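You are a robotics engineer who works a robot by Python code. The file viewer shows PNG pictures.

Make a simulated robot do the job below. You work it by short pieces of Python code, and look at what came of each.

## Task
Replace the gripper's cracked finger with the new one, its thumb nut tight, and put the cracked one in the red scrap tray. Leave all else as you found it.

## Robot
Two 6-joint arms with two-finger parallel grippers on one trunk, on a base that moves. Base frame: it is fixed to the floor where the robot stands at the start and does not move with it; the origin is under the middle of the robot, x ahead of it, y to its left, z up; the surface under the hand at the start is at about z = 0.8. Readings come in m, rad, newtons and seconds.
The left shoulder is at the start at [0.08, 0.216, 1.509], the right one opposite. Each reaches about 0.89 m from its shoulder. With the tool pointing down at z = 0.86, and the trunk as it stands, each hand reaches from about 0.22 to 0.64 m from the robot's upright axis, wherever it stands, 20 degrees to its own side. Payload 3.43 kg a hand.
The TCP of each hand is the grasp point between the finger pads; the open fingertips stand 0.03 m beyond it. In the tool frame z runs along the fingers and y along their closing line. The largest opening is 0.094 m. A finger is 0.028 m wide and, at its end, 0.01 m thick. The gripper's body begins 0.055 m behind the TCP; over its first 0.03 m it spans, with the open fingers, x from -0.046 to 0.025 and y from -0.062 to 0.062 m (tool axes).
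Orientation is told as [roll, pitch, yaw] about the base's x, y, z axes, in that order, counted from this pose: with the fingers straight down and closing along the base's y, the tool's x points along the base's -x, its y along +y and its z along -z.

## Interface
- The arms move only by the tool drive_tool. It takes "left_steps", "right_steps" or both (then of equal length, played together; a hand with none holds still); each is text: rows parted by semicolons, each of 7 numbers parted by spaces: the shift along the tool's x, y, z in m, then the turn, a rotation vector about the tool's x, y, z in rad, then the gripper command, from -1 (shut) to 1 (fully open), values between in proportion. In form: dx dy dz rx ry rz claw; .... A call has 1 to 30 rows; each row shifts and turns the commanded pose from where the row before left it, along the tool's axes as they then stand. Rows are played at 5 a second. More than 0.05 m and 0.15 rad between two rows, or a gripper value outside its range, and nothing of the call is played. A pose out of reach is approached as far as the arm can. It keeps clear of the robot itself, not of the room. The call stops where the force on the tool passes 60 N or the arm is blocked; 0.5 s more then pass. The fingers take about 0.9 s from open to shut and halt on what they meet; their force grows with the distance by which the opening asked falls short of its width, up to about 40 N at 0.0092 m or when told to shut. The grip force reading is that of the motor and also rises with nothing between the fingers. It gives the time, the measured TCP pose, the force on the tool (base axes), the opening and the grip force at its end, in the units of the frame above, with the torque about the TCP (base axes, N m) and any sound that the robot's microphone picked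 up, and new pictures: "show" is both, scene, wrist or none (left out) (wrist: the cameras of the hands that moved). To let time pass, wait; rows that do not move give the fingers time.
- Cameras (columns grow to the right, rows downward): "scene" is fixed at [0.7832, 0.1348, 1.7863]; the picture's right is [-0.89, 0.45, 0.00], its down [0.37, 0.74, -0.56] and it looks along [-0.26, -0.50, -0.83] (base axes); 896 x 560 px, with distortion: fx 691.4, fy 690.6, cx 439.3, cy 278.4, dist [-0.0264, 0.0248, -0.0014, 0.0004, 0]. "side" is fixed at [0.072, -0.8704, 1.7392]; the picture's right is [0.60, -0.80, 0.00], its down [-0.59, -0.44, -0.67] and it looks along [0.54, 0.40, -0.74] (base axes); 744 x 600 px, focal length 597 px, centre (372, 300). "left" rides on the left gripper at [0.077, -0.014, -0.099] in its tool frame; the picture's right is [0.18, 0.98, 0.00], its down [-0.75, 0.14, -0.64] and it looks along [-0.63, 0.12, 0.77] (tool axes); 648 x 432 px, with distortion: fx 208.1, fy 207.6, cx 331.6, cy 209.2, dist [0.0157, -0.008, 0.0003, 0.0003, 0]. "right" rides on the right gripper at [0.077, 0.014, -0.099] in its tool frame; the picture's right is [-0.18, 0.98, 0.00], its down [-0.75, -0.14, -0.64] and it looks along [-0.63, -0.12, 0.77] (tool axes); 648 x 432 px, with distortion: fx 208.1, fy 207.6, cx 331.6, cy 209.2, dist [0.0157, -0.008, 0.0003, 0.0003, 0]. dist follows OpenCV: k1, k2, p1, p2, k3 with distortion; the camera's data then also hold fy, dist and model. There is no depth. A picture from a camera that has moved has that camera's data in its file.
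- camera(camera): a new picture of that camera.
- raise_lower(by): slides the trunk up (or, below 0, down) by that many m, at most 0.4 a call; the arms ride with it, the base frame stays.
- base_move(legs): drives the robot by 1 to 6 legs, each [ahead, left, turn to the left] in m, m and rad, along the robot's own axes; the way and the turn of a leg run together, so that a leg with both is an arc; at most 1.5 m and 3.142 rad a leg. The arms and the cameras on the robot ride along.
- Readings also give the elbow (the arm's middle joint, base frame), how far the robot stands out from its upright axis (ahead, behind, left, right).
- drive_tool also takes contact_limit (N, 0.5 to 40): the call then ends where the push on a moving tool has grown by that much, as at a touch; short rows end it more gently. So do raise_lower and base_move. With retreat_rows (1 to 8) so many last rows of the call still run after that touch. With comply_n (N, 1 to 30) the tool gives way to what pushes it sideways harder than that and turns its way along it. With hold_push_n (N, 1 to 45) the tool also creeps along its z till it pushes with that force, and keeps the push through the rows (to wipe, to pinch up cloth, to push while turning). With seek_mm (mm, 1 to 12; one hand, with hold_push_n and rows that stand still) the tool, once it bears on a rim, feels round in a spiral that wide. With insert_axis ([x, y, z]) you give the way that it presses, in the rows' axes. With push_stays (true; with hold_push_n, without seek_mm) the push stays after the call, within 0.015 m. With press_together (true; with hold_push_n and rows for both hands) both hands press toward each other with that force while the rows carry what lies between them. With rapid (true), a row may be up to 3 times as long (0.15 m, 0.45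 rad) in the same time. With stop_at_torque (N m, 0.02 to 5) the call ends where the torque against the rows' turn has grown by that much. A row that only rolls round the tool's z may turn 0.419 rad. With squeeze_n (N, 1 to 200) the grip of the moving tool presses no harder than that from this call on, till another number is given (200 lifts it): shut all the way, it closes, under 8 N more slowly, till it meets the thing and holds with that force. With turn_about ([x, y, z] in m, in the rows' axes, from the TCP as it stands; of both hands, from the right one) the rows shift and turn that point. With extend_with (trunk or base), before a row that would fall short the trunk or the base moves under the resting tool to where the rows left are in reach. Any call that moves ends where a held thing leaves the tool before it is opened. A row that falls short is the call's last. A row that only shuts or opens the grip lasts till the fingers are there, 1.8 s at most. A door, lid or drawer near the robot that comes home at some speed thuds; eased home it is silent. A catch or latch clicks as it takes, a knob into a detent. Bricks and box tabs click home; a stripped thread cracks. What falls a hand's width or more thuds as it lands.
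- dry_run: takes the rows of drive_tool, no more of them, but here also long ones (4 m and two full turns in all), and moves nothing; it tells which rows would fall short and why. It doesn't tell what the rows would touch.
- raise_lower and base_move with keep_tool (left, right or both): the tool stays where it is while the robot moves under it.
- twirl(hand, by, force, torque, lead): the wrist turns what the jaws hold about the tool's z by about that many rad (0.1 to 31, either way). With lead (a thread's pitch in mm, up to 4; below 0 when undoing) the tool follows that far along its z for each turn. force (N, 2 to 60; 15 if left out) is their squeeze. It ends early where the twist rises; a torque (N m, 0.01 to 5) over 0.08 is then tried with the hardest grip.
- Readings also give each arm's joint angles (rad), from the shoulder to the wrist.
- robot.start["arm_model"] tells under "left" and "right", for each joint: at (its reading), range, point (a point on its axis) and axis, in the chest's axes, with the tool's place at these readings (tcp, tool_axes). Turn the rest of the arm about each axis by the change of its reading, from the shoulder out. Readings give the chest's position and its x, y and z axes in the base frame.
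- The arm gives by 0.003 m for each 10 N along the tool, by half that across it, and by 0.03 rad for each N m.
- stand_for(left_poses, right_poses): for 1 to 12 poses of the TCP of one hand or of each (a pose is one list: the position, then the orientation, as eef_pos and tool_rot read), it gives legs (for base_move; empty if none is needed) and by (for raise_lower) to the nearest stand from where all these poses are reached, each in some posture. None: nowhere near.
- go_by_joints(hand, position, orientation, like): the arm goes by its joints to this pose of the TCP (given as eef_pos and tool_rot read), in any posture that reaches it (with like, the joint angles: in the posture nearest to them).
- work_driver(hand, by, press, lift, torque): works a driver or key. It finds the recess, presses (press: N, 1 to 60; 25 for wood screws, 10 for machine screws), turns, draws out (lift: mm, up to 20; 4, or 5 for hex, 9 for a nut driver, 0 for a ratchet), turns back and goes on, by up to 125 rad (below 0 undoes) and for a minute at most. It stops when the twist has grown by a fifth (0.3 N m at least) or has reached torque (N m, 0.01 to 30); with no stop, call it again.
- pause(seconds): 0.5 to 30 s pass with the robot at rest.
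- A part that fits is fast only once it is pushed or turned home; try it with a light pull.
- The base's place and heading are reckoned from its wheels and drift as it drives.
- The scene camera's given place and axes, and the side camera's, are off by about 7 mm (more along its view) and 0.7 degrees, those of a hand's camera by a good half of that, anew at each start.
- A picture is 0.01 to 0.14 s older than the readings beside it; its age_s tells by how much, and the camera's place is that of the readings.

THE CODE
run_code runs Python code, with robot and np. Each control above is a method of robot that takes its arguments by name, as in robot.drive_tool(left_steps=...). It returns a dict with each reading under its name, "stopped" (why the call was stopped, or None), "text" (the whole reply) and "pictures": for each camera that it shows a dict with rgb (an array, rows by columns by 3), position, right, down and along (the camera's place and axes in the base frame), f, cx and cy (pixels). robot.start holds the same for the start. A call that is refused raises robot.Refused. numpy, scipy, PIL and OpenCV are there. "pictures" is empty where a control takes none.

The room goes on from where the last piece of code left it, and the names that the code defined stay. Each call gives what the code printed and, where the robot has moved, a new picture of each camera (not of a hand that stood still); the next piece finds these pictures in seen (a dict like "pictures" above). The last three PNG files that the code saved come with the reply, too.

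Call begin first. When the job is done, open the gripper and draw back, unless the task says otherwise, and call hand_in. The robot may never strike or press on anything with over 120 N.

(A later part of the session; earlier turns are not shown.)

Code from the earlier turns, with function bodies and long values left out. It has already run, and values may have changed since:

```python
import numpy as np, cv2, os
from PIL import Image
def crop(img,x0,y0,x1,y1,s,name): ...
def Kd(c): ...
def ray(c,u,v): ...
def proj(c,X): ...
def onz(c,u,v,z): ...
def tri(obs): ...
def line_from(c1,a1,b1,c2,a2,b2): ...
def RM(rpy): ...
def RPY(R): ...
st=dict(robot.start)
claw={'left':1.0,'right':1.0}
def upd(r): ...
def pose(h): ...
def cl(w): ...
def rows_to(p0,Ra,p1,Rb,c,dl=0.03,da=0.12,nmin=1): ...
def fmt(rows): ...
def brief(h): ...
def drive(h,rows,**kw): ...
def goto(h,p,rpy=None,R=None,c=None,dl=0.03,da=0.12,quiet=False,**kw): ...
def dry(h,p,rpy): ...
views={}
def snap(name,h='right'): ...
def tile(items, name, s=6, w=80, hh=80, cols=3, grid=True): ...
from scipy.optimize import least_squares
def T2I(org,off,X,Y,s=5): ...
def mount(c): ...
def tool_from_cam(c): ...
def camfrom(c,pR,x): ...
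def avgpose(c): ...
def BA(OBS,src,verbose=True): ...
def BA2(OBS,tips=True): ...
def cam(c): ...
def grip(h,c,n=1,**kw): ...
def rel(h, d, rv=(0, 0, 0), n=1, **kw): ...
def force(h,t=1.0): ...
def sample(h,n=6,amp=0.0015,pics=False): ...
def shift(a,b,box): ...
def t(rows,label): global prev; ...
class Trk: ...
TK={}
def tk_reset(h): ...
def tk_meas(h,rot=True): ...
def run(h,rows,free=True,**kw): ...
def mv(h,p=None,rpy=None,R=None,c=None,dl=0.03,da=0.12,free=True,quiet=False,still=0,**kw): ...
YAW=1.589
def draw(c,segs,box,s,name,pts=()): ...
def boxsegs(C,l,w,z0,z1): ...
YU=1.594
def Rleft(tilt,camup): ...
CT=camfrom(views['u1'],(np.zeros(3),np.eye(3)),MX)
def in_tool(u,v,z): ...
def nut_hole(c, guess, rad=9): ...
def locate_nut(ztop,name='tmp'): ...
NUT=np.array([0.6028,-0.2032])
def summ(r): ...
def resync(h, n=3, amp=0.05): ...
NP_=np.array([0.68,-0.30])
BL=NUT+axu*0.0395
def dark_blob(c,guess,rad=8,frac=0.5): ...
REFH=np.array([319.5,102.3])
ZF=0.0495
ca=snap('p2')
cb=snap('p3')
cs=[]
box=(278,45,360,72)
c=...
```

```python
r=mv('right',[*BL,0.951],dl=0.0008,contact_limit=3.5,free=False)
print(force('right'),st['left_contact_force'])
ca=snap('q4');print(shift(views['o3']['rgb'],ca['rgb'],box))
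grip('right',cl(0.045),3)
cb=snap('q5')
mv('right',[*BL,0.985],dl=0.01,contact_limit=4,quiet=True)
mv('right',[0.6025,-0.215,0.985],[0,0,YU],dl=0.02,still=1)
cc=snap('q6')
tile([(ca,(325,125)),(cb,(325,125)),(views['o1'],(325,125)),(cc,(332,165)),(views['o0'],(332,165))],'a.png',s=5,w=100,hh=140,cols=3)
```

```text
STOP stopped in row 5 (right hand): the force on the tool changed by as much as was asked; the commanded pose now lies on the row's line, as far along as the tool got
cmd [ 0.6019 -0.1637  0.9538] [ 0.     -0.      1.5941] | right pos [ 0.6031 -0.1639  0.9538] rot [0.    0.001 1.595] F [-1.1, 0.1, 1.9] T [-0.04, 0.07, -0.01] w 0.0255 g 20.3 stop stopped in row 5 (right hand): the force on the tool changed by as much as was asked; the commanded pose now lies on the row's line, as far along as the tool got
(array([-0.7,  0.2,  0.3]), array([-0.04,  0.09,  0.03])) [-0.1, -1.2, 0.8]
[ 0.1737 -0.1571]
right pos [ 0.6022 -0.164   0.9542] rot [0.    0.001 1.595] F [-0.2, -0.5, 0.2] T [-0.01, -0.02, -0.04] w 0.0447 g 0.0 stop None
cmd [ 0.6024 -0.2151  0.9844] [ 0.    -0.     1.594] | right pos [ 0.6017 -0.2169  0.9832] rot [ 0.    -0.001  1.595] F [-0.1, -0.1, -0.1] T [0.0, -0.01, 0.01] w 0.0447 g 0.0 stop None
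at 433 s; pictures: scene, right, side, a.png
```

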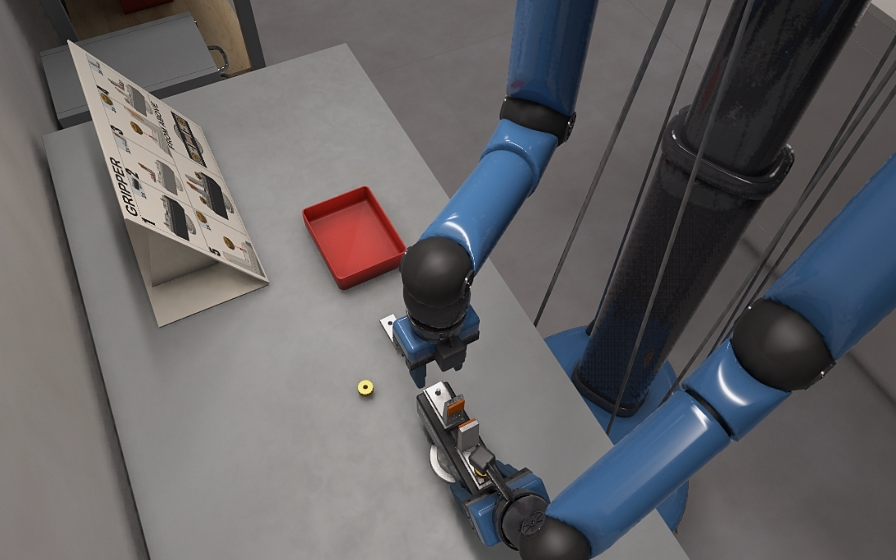

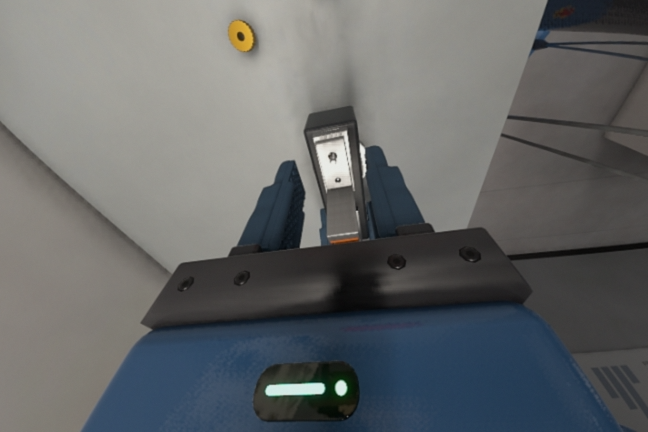

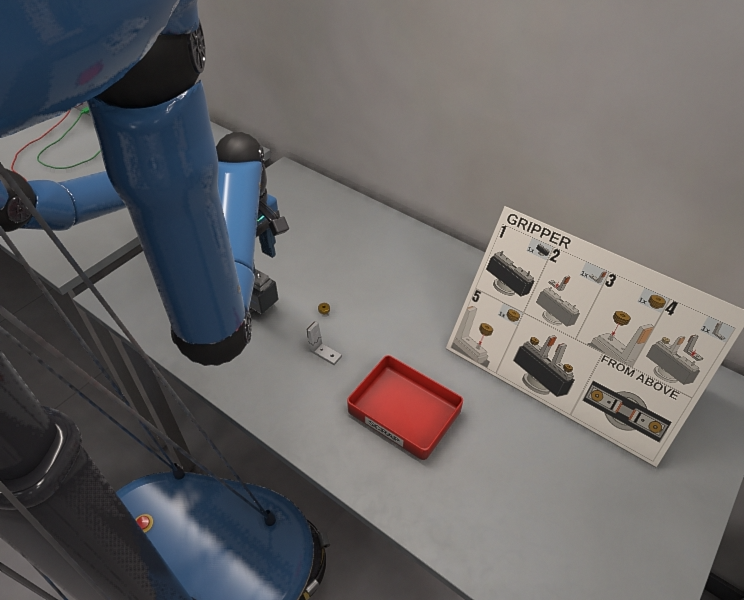

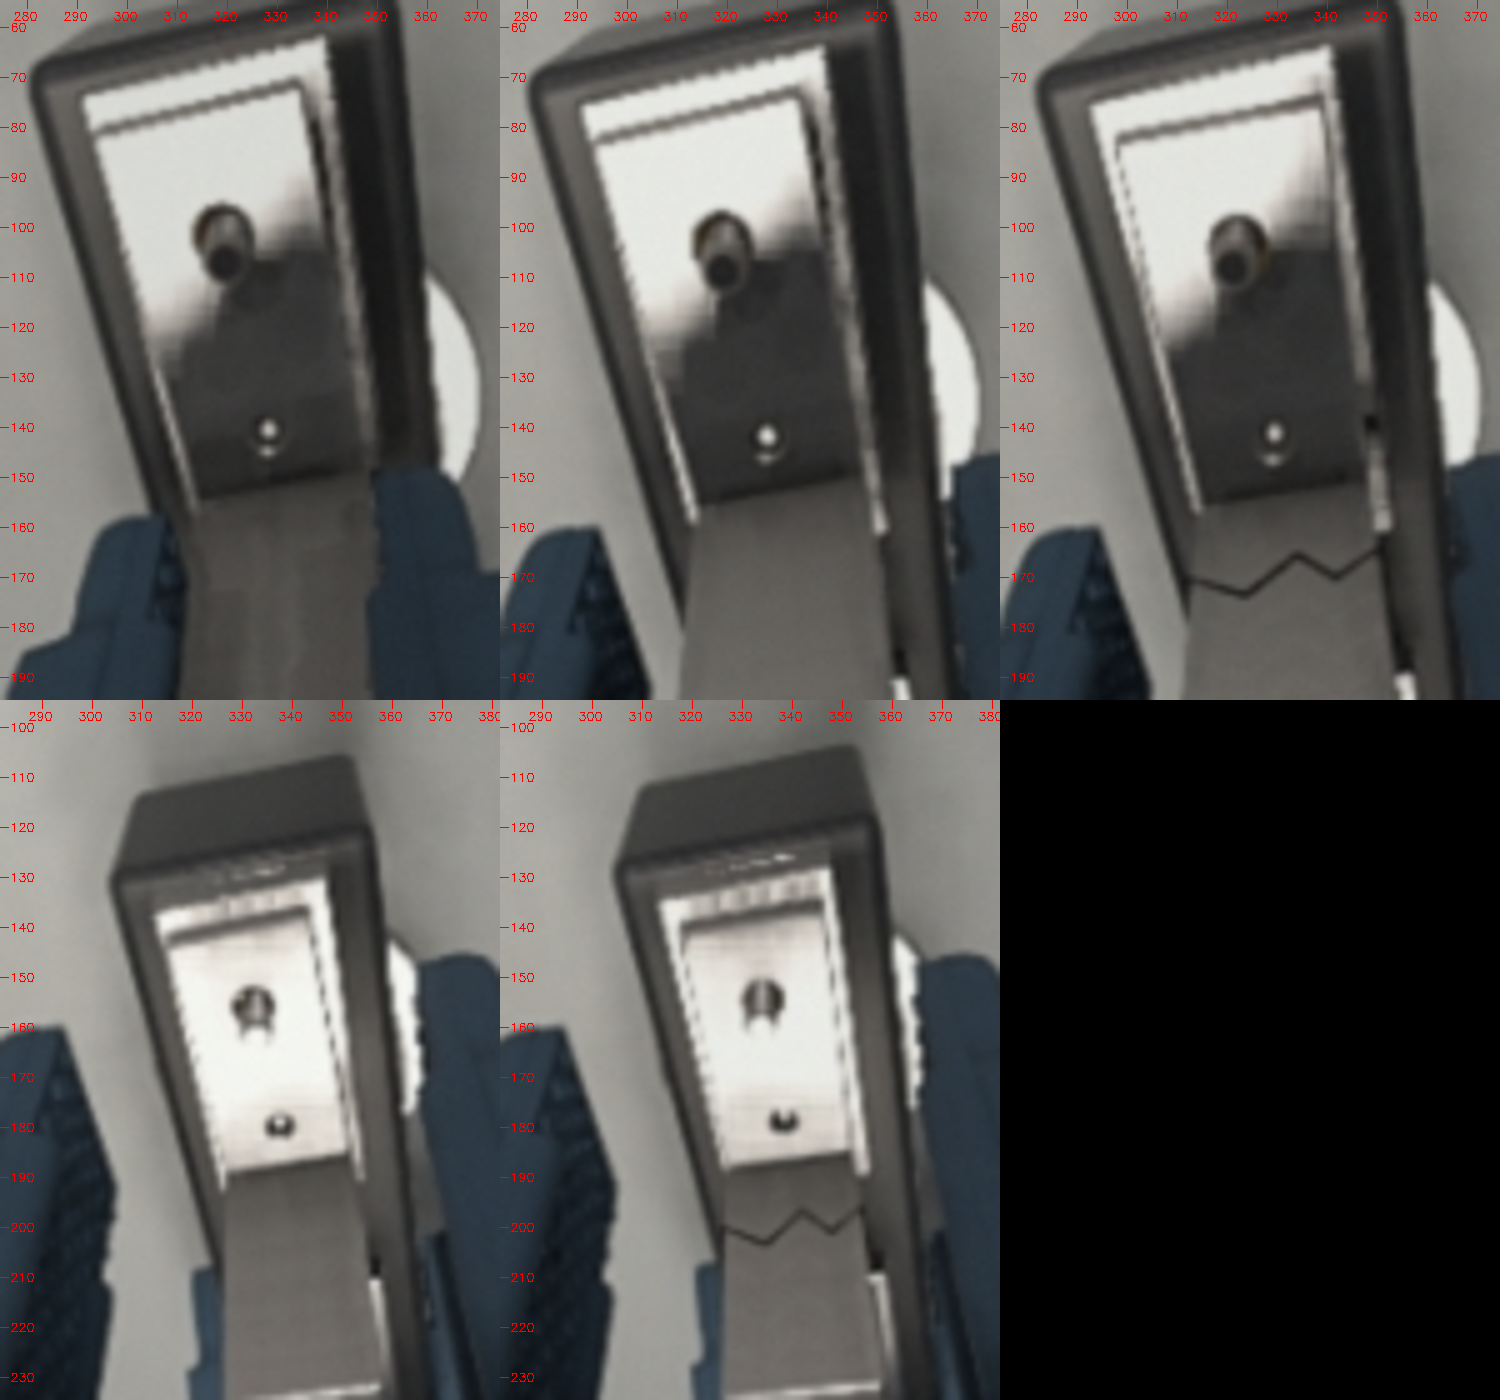

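```python
mv('right',[0.66,-0.28,0.98],c=cl(0.038),quiet=True)
mv('right',[*NP_,0.86],[0,0,YAW],quiet=True)
mv('right',[*NP_,0.834],[0,0,YAW],dl=0.004,contact_limit=3,still=1)
def nut_fit(c,ztop=0.0207,R_=0.0122,x0=(0,0)):
    # fit the far rim of the nut's top face (brass against non-brass) with a circle in the tool frame
    a=c['rgb'].astype(np.float32);sat=((a[...,0]+a[...,1])/2-a[...,2])/(a.mean(2)+10)
    from scipy.ndimage import map_coordinates
    ctr=np.array(x0,float)
    for it in range(3):
        pts=[]
        for th in np.linspace(np.pi-1.25,np.pi+1.25,41):
            rr=np.linspace(R_-0.003,R_+0.003,49);Pp=np.c_[ctr[0]+rr*np.cos(th),ctr[1]+rr*np.sin(th),np.full(49,ztop)]
            uv=proj(CT,Pp);s=map_coordinates(sat,[uv[:,1],uv[:,0]],order=1)
            thr=(s[:8].mean()+s[-8:].mean())/2
            if s[:8].mean()-s[-8:].mean()<0.2: continue
            k=np.where(s<thr)[0][0];pts.append(Pp[k,:2])
        pts=np.array(pts)
        s=least_squares(lambda x:np.linalg.norm(pts-x,axis=1)-R_,ctr,loss='soft_l1',f_scale=0.0003);ctr=s.x
    return ctr,len(pts)
for n in ('g1','g2','g3','w0','x2','x3','x4'): print(n,nut_fit(views[n]))
c=snap('y0');print('now',nut_fit(c),nut_hole(c,(332,179)))
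tile([(views['g1'],(332,165)),(c,(332,165))],'a.png',s=6,w=100,hh=110,cols=2)
```

```text
cmd [ 0.68   -0.3     0.8342] [-0.0001  0.0001  1.589 ] | right pos [ 0.6804 -0.2997  0.8354] rot [-0.003  0.004  1.588] F [0.4, 0.0, 0.3] T [0.03, 0.03, -0.02] w 0.0377 g 0.0 stop None
g1 (array([-0.0026,  0.    ]), 41)
g2 (array([-0.0025, -0.0001]), 41)
g3 (array([-0.002 , -0.0008]), 41)
w0 (array([-0.0007, -0.0004]), 41)
x2 (array([-0.0024, -0.0005]), 41)
x3 (array([-0.0017, -0.0001]), 41)
x4 (array([-0.0019,  0.0005]), 41)
now (array([0.   , 0.001]), 41) (array([332.0143, 178.4077]), np.float64(4.573842266115148))
at 438 s; pictures: scene, right, side, a.png
```

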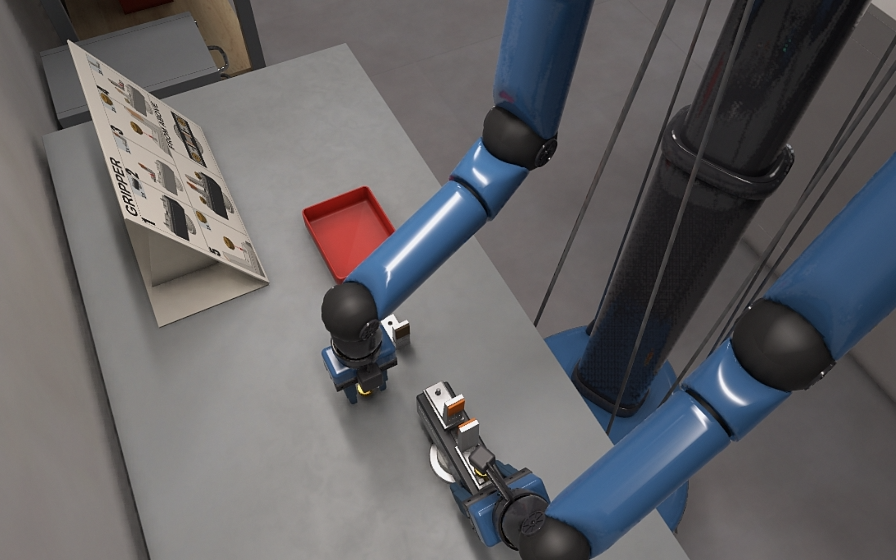

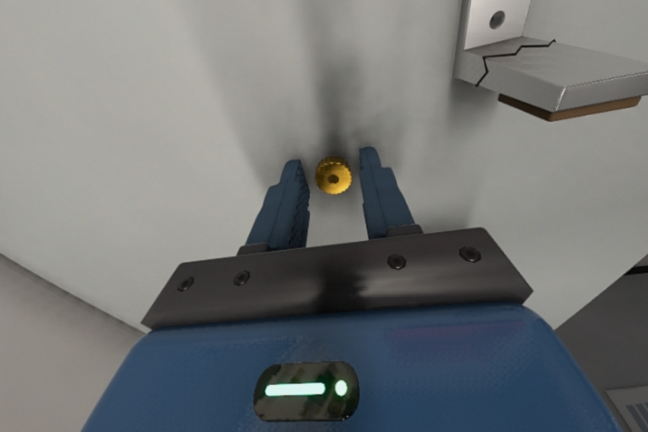

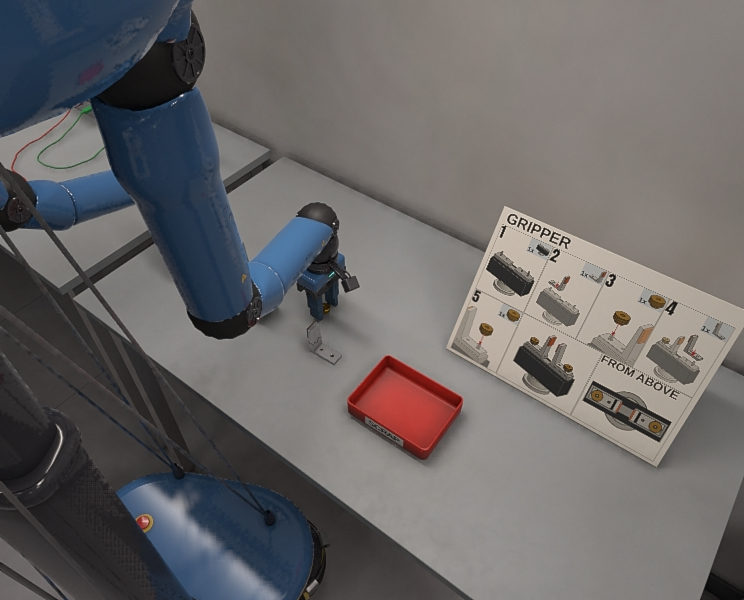

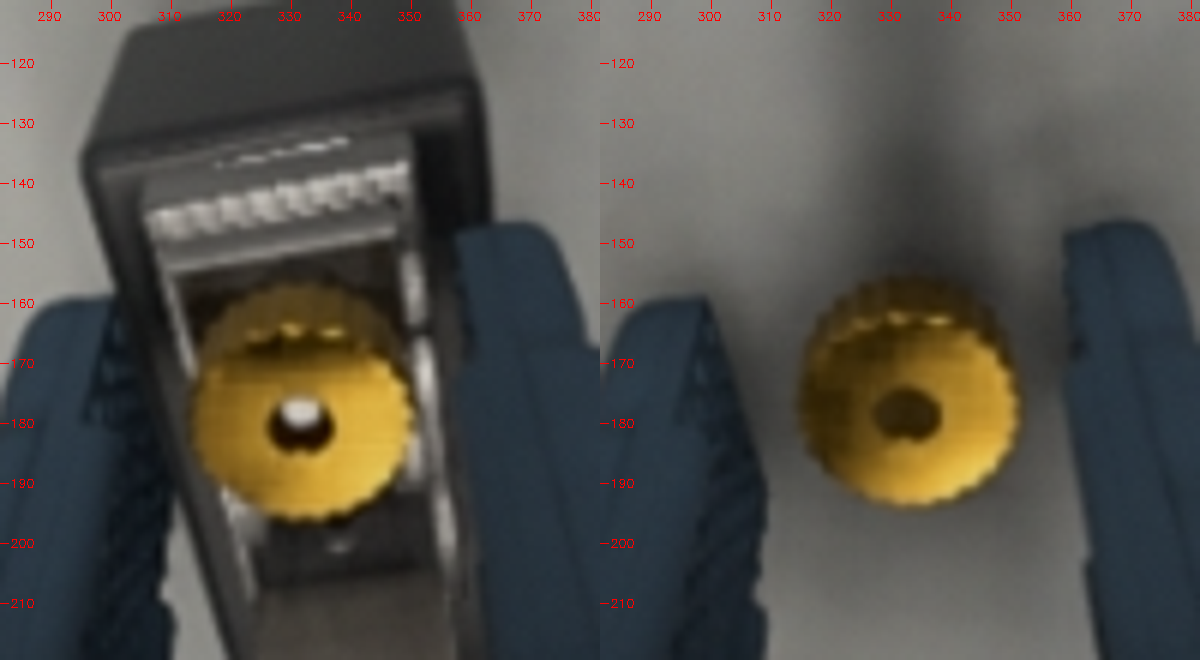

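```python
grip('right',-1,4,squeeze_n=12)
grip('right',-1,2,squeeze_n=18)
ca=snap('y1');print(nut_fit(ca),nut_hole(ca,(332,179)))
zpick=pose('right')[0][2]
mv('right',TK['right'].p+[0,0,0.02],dl=0.007,quiet=True)
mv('right',[0.675,-0.295,0.965],quiet=True)
mv('right',[NUT[0]+0.005,NUT[1]-0.02,0.968],[0,0,YAW],dl=0.02,quiet=True)
mv('right',[*NUT,0.966],[0,0,YAW],dl=0.01,still=1)
cb=snap('y2');print(nut_fit(cb),nut_hole(cb,(332,179)))
mv('right',[*NUT,0.958],[0,0,YAW],dl=0.002,still=1,contact_limit=3)
cc=snap('y3')
ims=[]
for c in (cb,cc):
    k=cam(c);ims.append(draw(k,[np.array([[*NUT,0.9046],[*NUT,0.9165]])],(292,120,372,210),8,None))
Image.fromarray(np.hstack(ims)).save('a.png')
```

```text
right pos [ 0.6806 -0.3001  0.8353] rot [-0.003  0.004  1.586] F [0.4, 0.4, 0.3] T [-0.01, 0.03, 0.01] w 0.0237 g 11.4 stop None
right pos [ 0.6806 -0.3001  0.8353] rot [-0.001  0.004  1.586] F [0.0, 0.3, 0.2] T [0.0, -0.01, -0.01] w 0.0236 g 15.3 stop None
(array([-0.0008,  0.0003]), 41) (array([331.7033, 179.5291]), np.float64(4.488962484103707))
cmd [ 0.6027 -0.2031  0.966 ] [-0.0001  0.0001  1.589 ] | right pos [ 0.6015 -0.2021  0.9661] rot [-0.003  0.004  1.588] F [0.2, 0.7, -0.3] T [0.0, -0.01, 0.03] w 0.0236 g 15.7 stop None
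(array([-0.0015, -0.0003]), 41) (array([332.3001, 179.7271]), np.float64(4.3366818085596615))
cmd [ 0.6028 -0.2032  0.9581] [0.    0.    1.589] | right pos [ 0.6022 -0.2037  0.9586] rot [-0.001  0.004  1.586] F [-0.6, 0.0, -0.1] T [0.01, 0.0, 0.01] w 0.0236 g 15.4 stop None
at 447 s; pictures: scene, right, side, a.png
```

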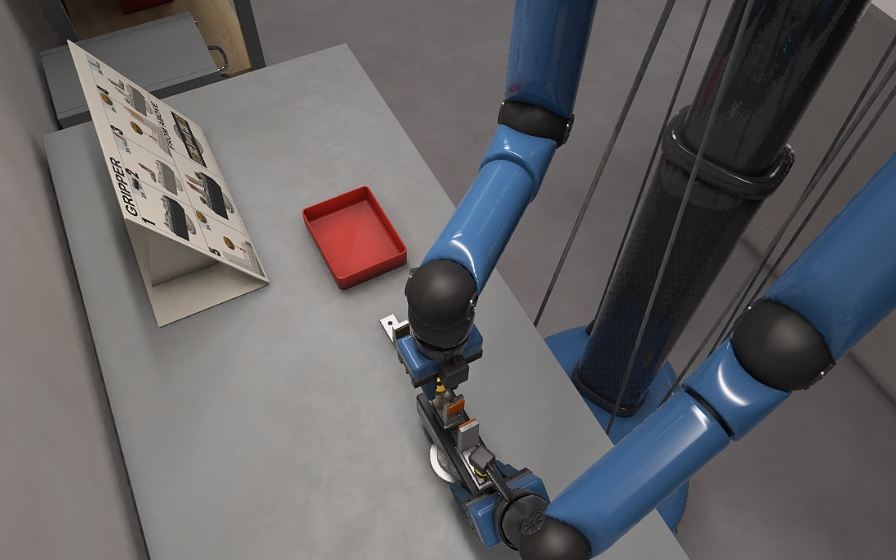

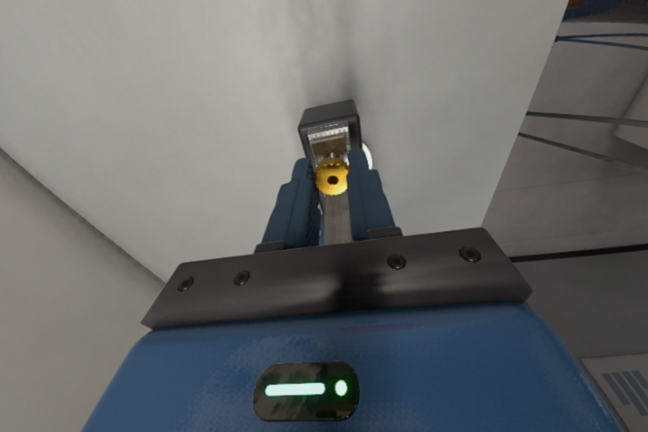

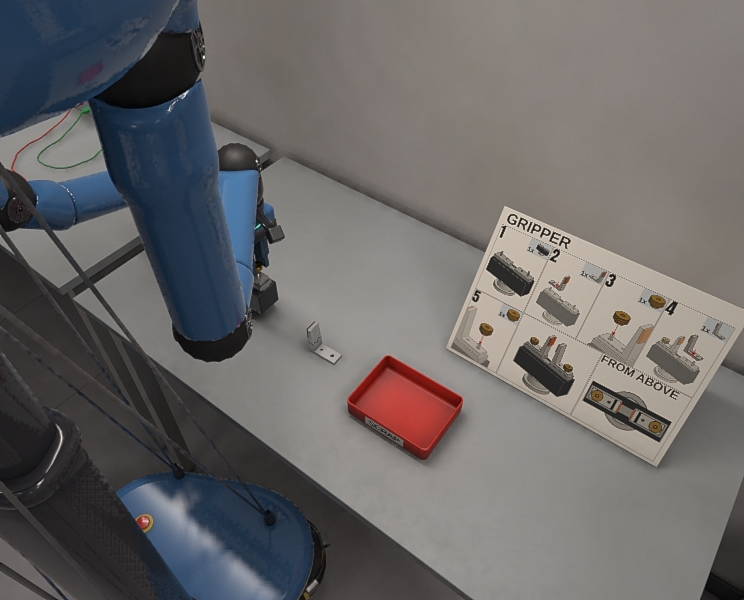

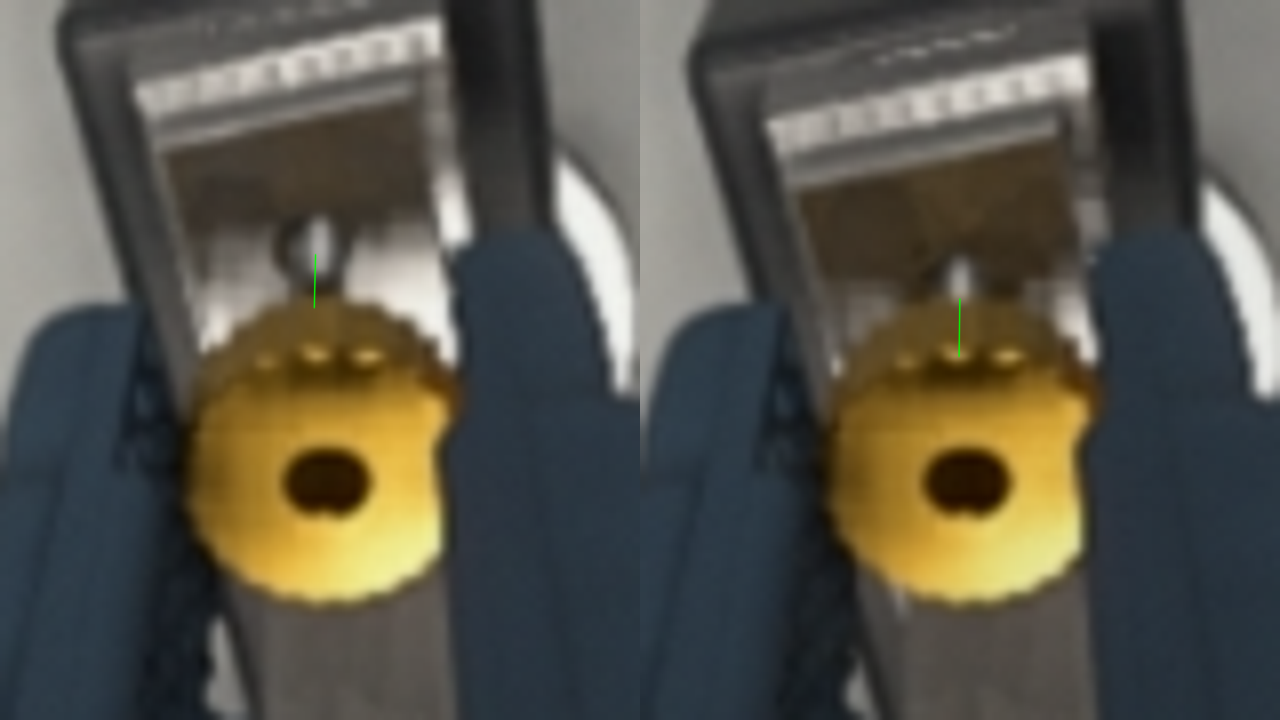

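```python
NT=NUT+[0,-0.0004]
mv('right',[*NT,0.955],dl=0.001,contact_limit=2.5,still=1)
r=mv('right',[*NT,0.940],dl=0.0008,contact_limit=2.5,free=False)
print(force('right'))
c=snap('y4');print(nut_fit(c),nut_hole(c,(332,179)))
tile([(views['w1'],(332,165)),(c,(332,165))],'a.png',s=7,w=100,hh=110,cols=2)
```

```text
cmd [ 0.6028 -0.2036  0.9551] [0.    0.    1.589] | right pos [ 0.6024 -0.2035  0.956 ] rot [-0.003  0.004  1.586] F [0.5, -0.4, -0.5] T [0.0, 0.03, 0.01] w 0.0236 g 15.4 stop None
STOP stopped in row 6 (right hand): the force on the tool changed by as much as was asked; the commanded pose now lies on the row's line, as far along as the tool got
cmd [ 0.6028 -0.2036  0.9515] [0.    0.    1.589] | right pos [ 0.6037 -0.2038  0.9515] rot [-0.001  0.004  1.586] F [0.7, 0.1, -0.1] T [-0.05, 0.01, 0.01] w 0.0236 g 15.6 stop stopped in row 6 (right hand): the force on the tool changed by as much as was asked; the commanded pose now lies on the row's line, as far along as the tool got
(array([-0.9,  0.3, -0.4]), array([ 0.01,  0.02, -0.03]))
(array([-0.0023, -0.0001]), 41) (array([332.3471, 179.7387]), np.float64(4.359051710741194))
at 451 s; pictures: scene, right, side, a.png
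```

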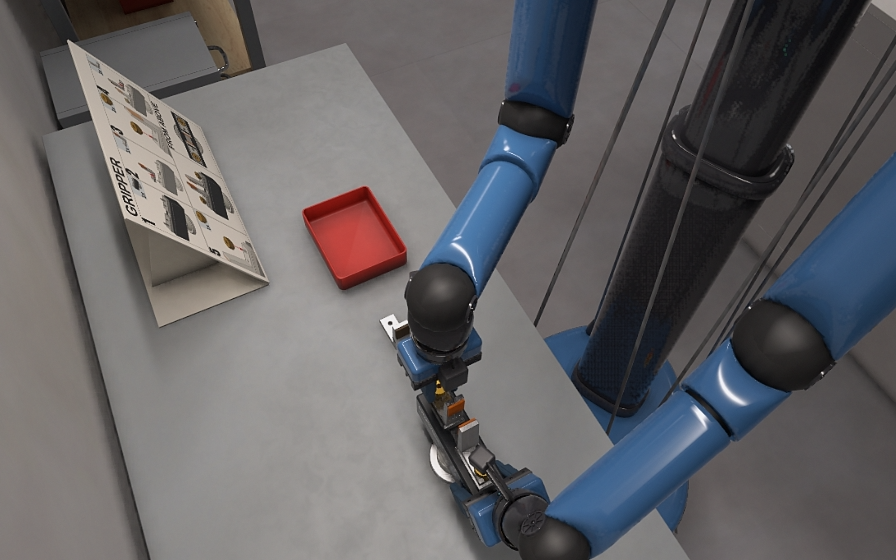

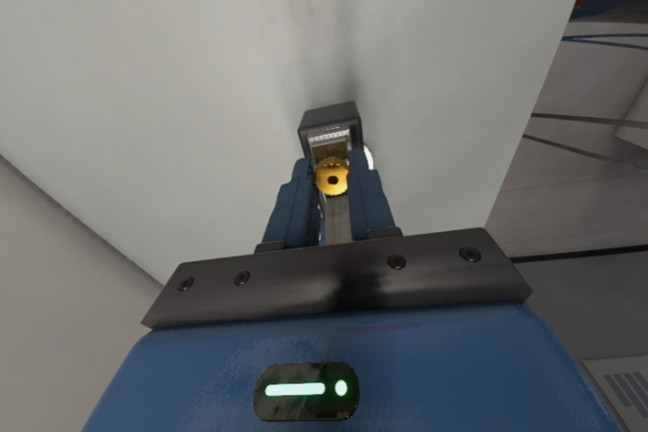

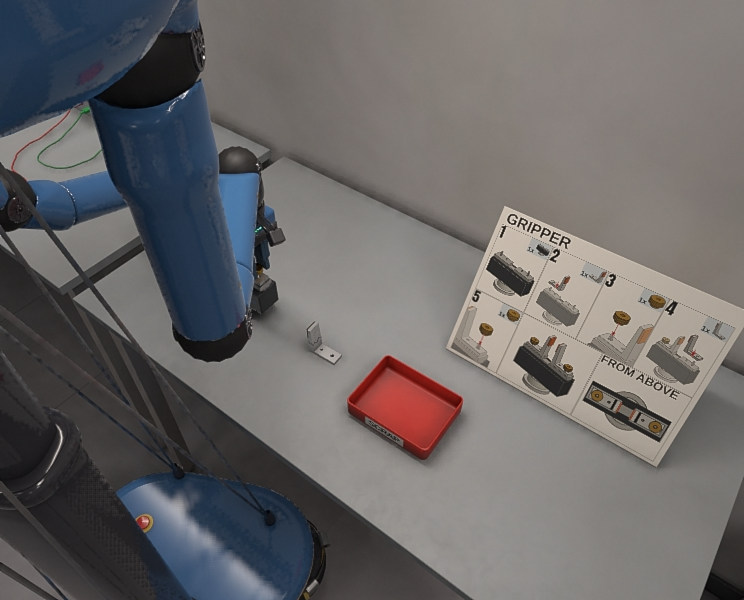

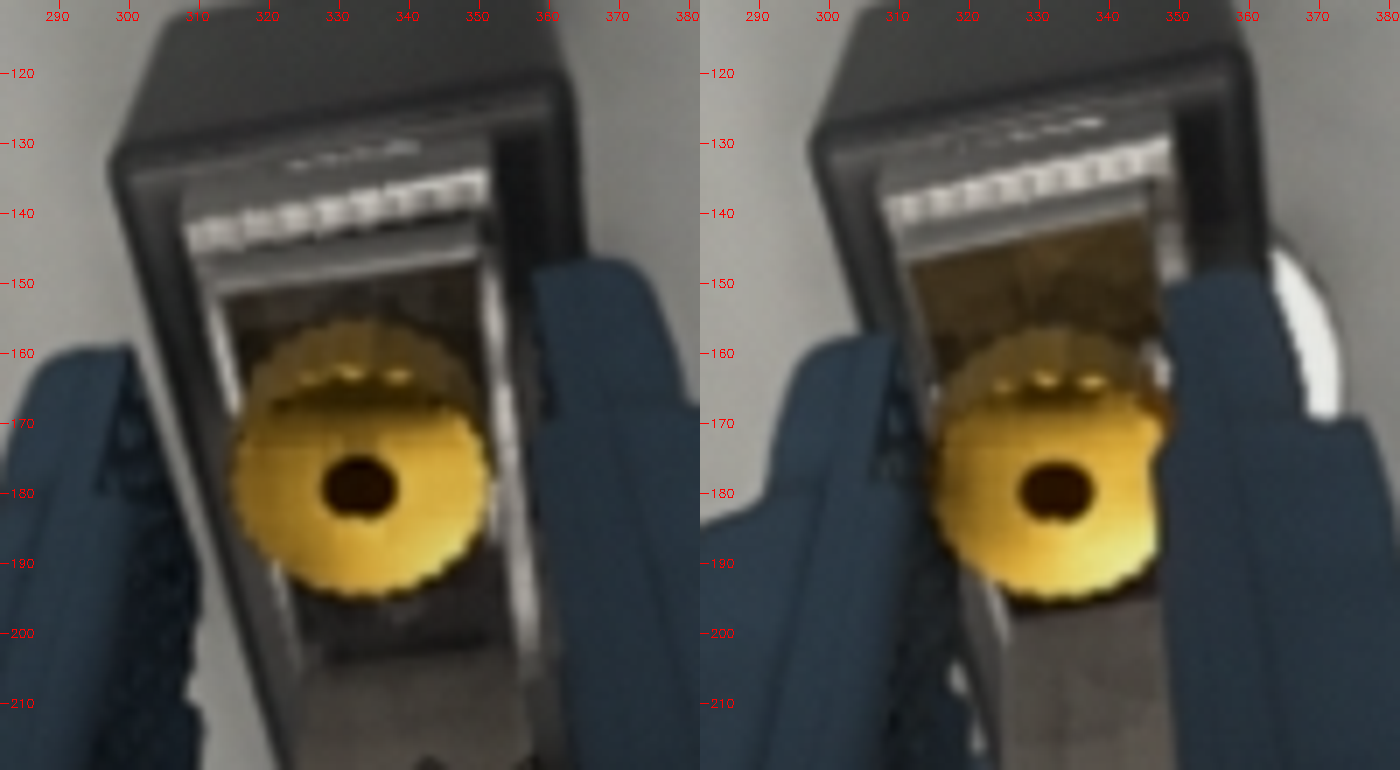

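```python
tile([(views['p0'],(565,170))],'b.png',s=10,w=110,hh=110,cols=1)
log=[]
for dx,dy in [(0,0),(-0.0005,-0.001),(-0.0005,0.001),(-0.0013,0),(0.0008,0)]:
    mv('right',[NT[0]+dx,NT[1]+dy,0.9545],dl=0.003,still=1,quiet=True)
    r=mv('right',[NT[0]+dx,NT[1]+dy,0.941],dl=0.0008,contact_limit=4,free=False,quiet=True)
    c=snap('y5');F,T=force('right',0.6)
    print(dx,dy,st['right_eef_pos'],F,T,shift(views['y4']['rgb'],c['rgb'],(290,100,370,140)))
    log.append(c)
    if pose('right')[0][2]<0.948: break
tile([(c,(332,165)) for c in log],'a.png',s=5,w=100,hh=110,cols=3)
```

```text
STOP stopped in row 7 (right hand): the force on the tool changed by as much as was asked; the commanded pose now lies on the row's line, as far along as the tool got
0 0 [0.6044, -0.205, 0.9517] [ 0.4 -0.9  0.3] [-0.05  0.03  0.03] [-0.0387  0.8506]
STOP stopped in row 13 (right hand): the force on the tool changed by as much as was asked; the commanded pose now lies on the row's line, as far along as the tool got
-0.0005 -0.001 [0.6029, -0.2046, 0.946] [-0.3 -0.1  1.6] [-0.01  0.02 -0.01] [0.4942 4.0721]
at 459 s; pictures: scene, right, side, b.png, a.png
```

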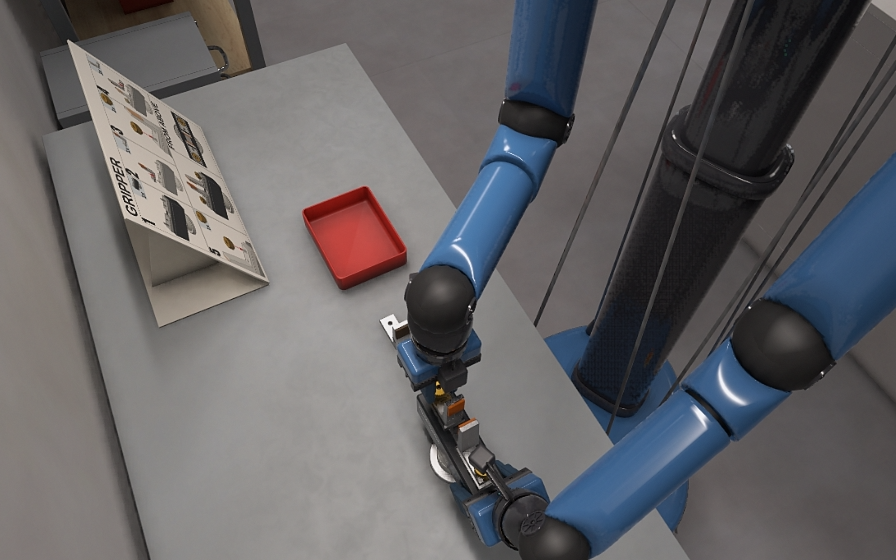

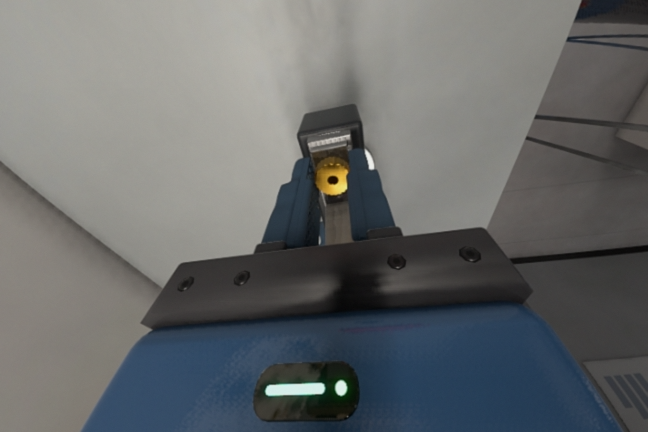

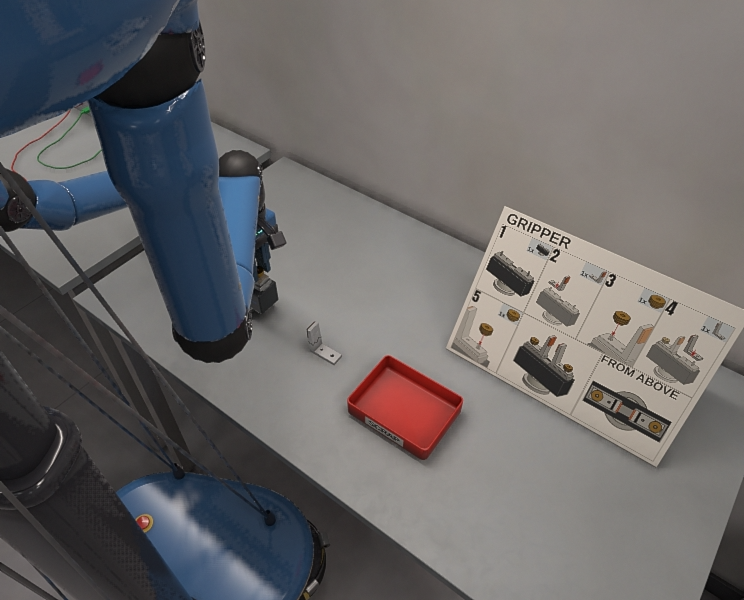

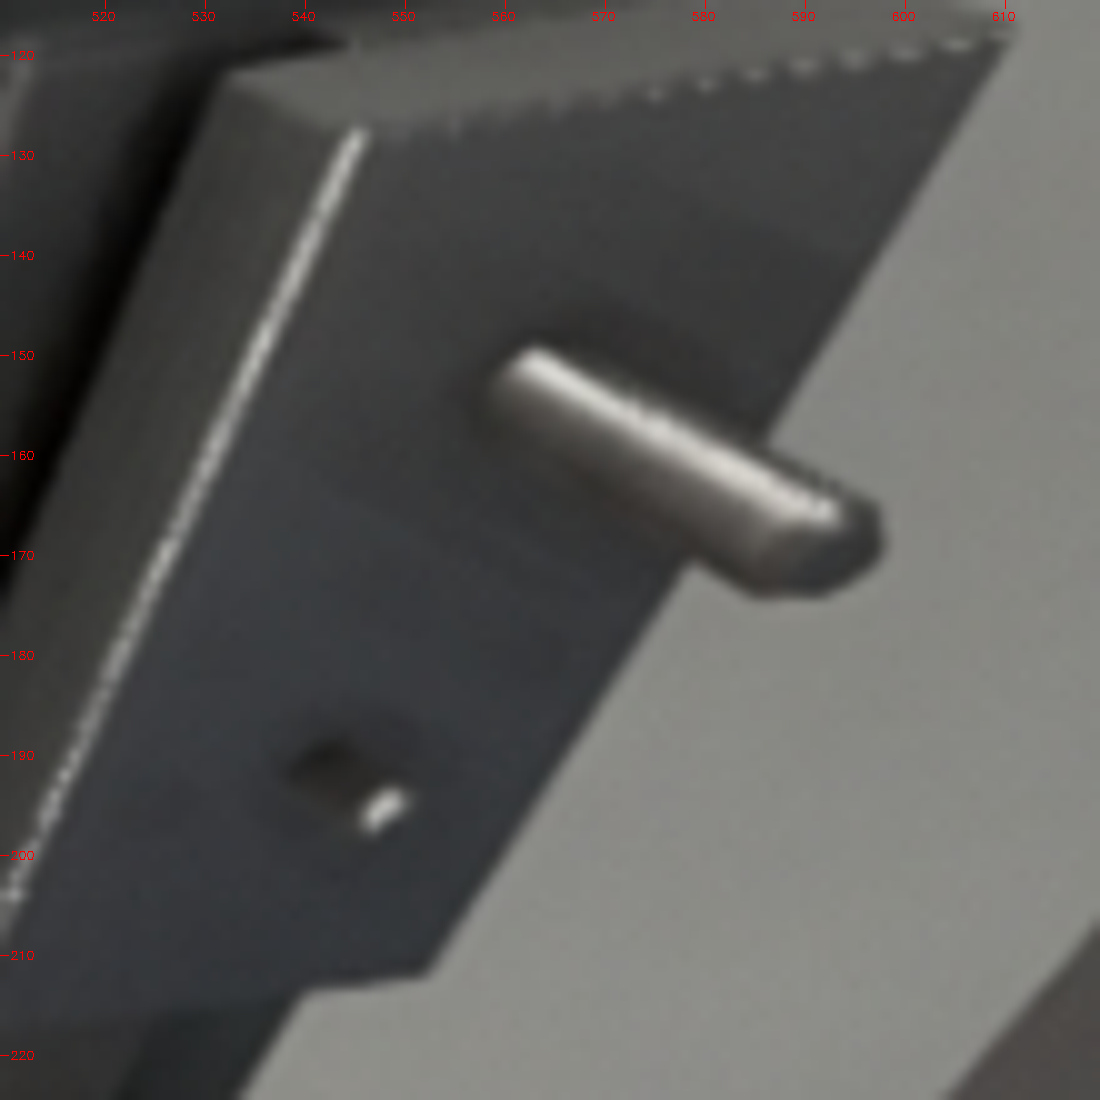

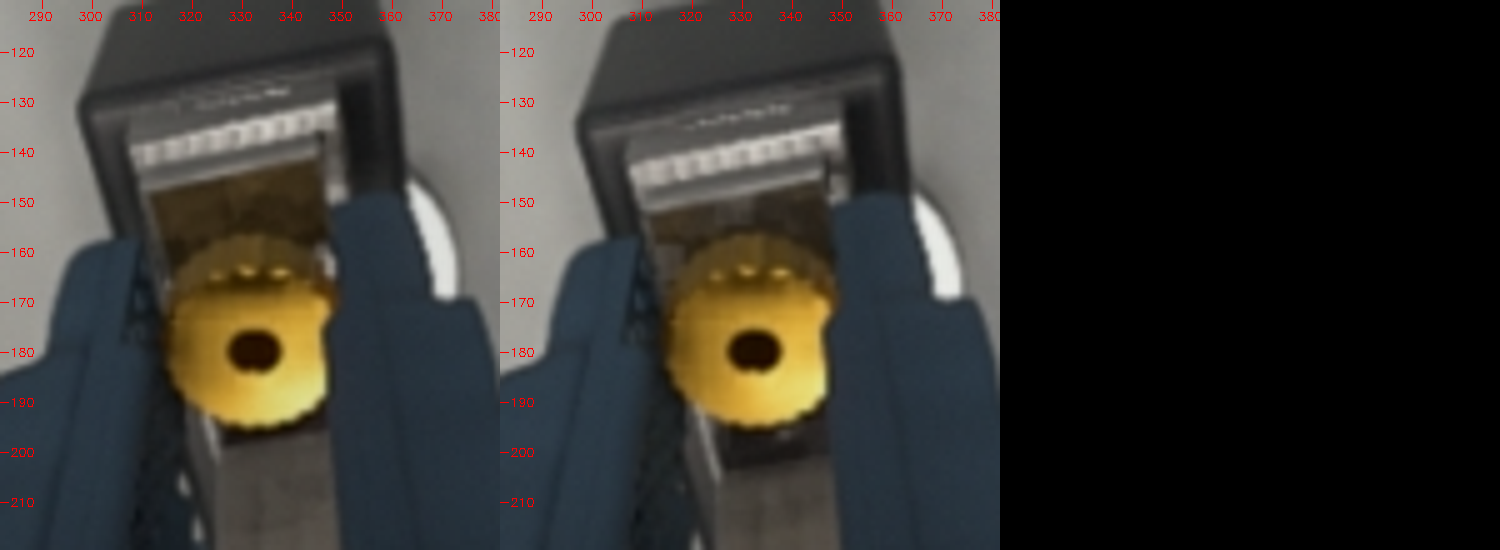

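```python
def turn(h,ang,about=None,step=0.14,**kw):
    n=int(np.ceil(abs(ang)/step));rows=[[0,0,0,0,0,ang/n,claw[h]]]*n+[[0,0,0,0,0,0,claw[h]]]*2
    if about is not None: kw['turn_about']=list(about)
    r=drive(h,rows,**kw);brief(h);print([l for l in r['text'].split('\n') if 'sound' in l.lower() or 'heard' in l.lower() or 'click' in l]);return r
ab=[-0.0012,0,0]
turn('right',-1.0,ab,hold_push_n=2.5)
print(st['left_contact_force'])
turn('right',2.2,ab,hold_push_n=3,stop_at_torque=0.15)
c=snap('y6');print(nut_hole(c,(332,179)))
tile([(c,(332,165))],'a.png',s=6,w=100,hh=110,cols=1)
```

```text
right pos [ 0.6042 -0.2049  0.9447] rot [-0.001  0.004  2.593] F [-1.2, 0.2, 4.4] T [-0.01, 0.0, -0.02] w 0.0237 g 15.9 stop None
[]
[0.2, -0.9, 1.4]
right pos [ 0.602  -0.2033  0.9447] rot [-0.002 -0.001  0.385] F [-1.3, -0.1, 0.6] T [0.04, 0.01, 0.03] w 0.0237 g 15.3 stop None
[]
(array([332.5792, 180.6679]), np.float64(4.19153162091003))
at 465 s; pictures: scene, right, side, a.png
```

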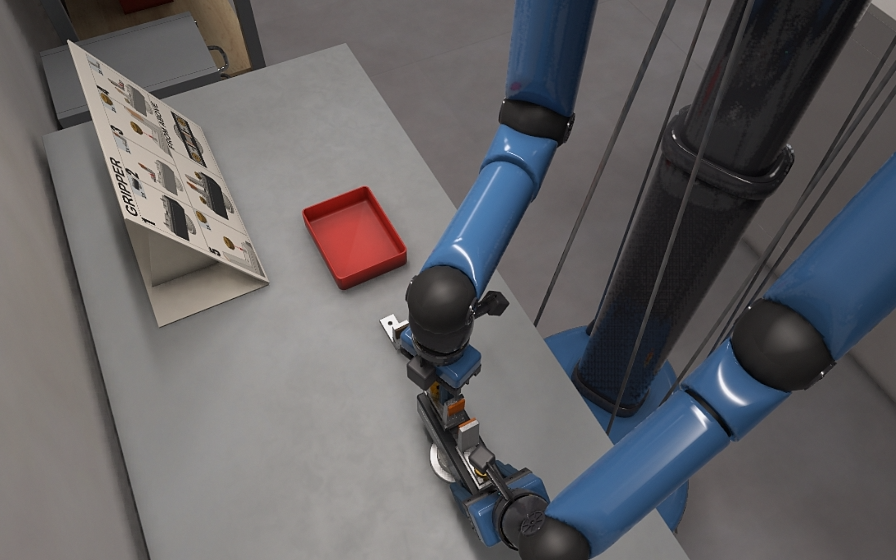

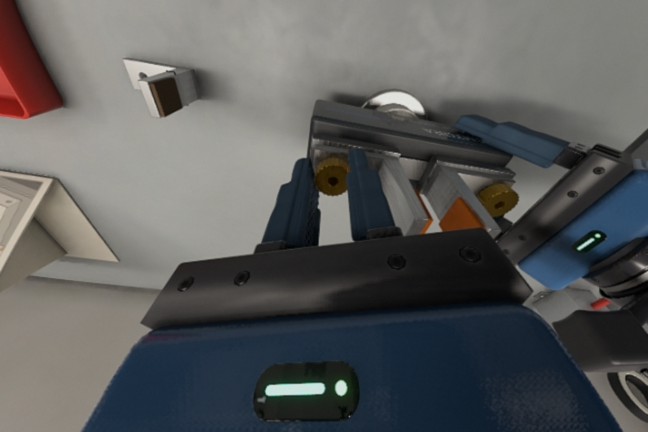

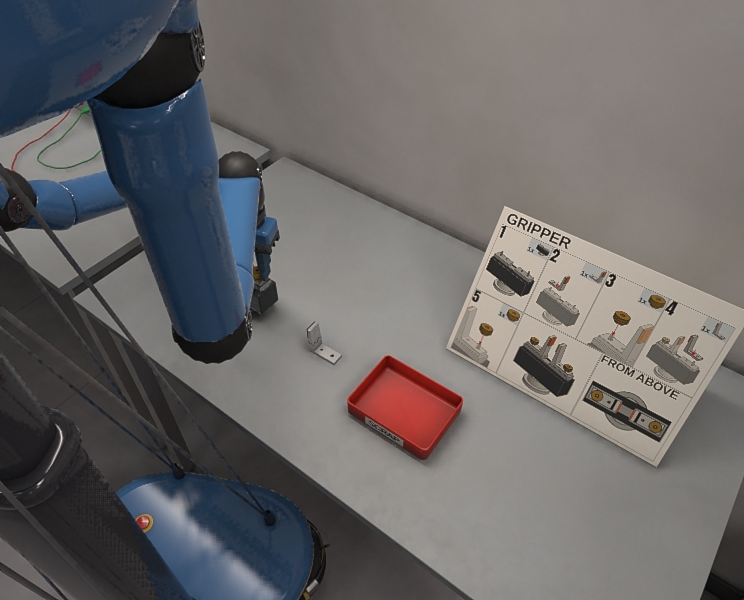

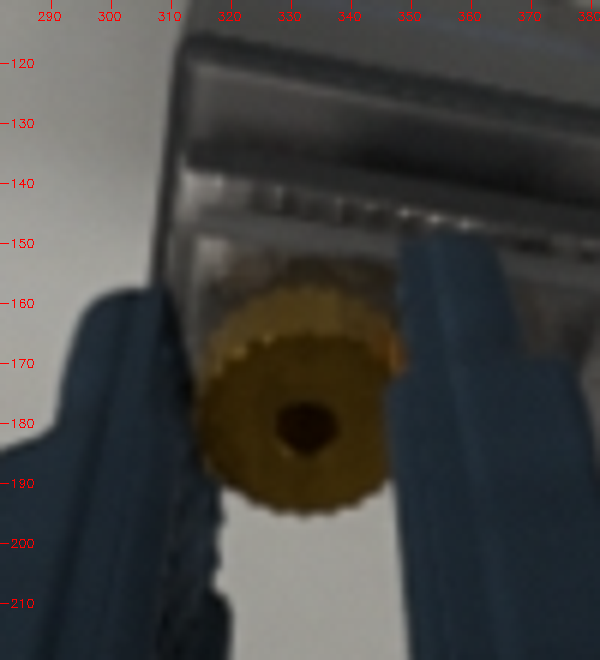

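```python
grip('right',cl(0.036),3)
resync('right',3)
mv('right',[*NUT,0.9443],[0,0,YAW],contact_limit=5,still=1)
c0=snap('z0');print(nut_hole(c0,(332,179)))
mv('right',[*NUT,0.9440],[0,0,2.7],contact_limit=5)
r=upd(robot.twirl(hand='right',by=12.566,force=15,lead=1.0));summ(r)
fwd=2.2+abs(r['fingers rolled'])
```

```text
right pos [ 0.6021 -0.2033  0.9444] rot [-0.001 -0.001  0.385] F [-0.3, -0.6, 0.1] T [-0.02, 0.01, 0.01] w 0.0357 g 0.0 stop None
cmd [ 0.6028 -0.2032  0.9442] [0.0002 0.0004 1.5896] | right pos [ 0.6029 -0.203   0.9437] rot [0.001 0.002 1.592] F [-0.2, -0.7, -0.1] T [-0.01, 0.0, 0.03] w 0.0357 g 0.1 stop None
(array([331.0454, 179.867 ]), np.float64(4.566103102760415))
cmd [ 0.6027 -0.2033  0.9442] [ 0.0005 -0.0007  2.7007] | right pos [ 0.6024 -0.2035  0.9449] rot [ 0.003 -0.004  2.704] F [-0.5, -1.0, 1.1] T [0.01, 0.0, -0.03] w 0.0357 g 0.0 stop None
time: 515.3
left_eef_pos: [0.6009, -0.0694, 0.8642]
left_tool_rot: [0.0, 0.665, 1.592]
left_contact_force: [-0.6, -0.1, 0.9]
left_mean force: [-0.48, 1.12, 0.13]
left_ft_torque: [0.14, -0.16, 0.1]
left_width: 0.0565
left_grasp_force: 16.5
right_eef_pos: [0.602, -0.2036, 0.941]
right_tool_rot: [0.004, 0.001, -0.441]
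right_contact_force: [0.3, -0.3, -0.7]
right_mean force: [0.08, -0.16, 0.26]
right_ft_torque: [-0.01, 0.02, -0.02]
right_width: 0.0381
right_grasp_force: 0.1
fingers rolled: 12.566
strokes: 5
at 515 s; pictures: scene, right, side
```

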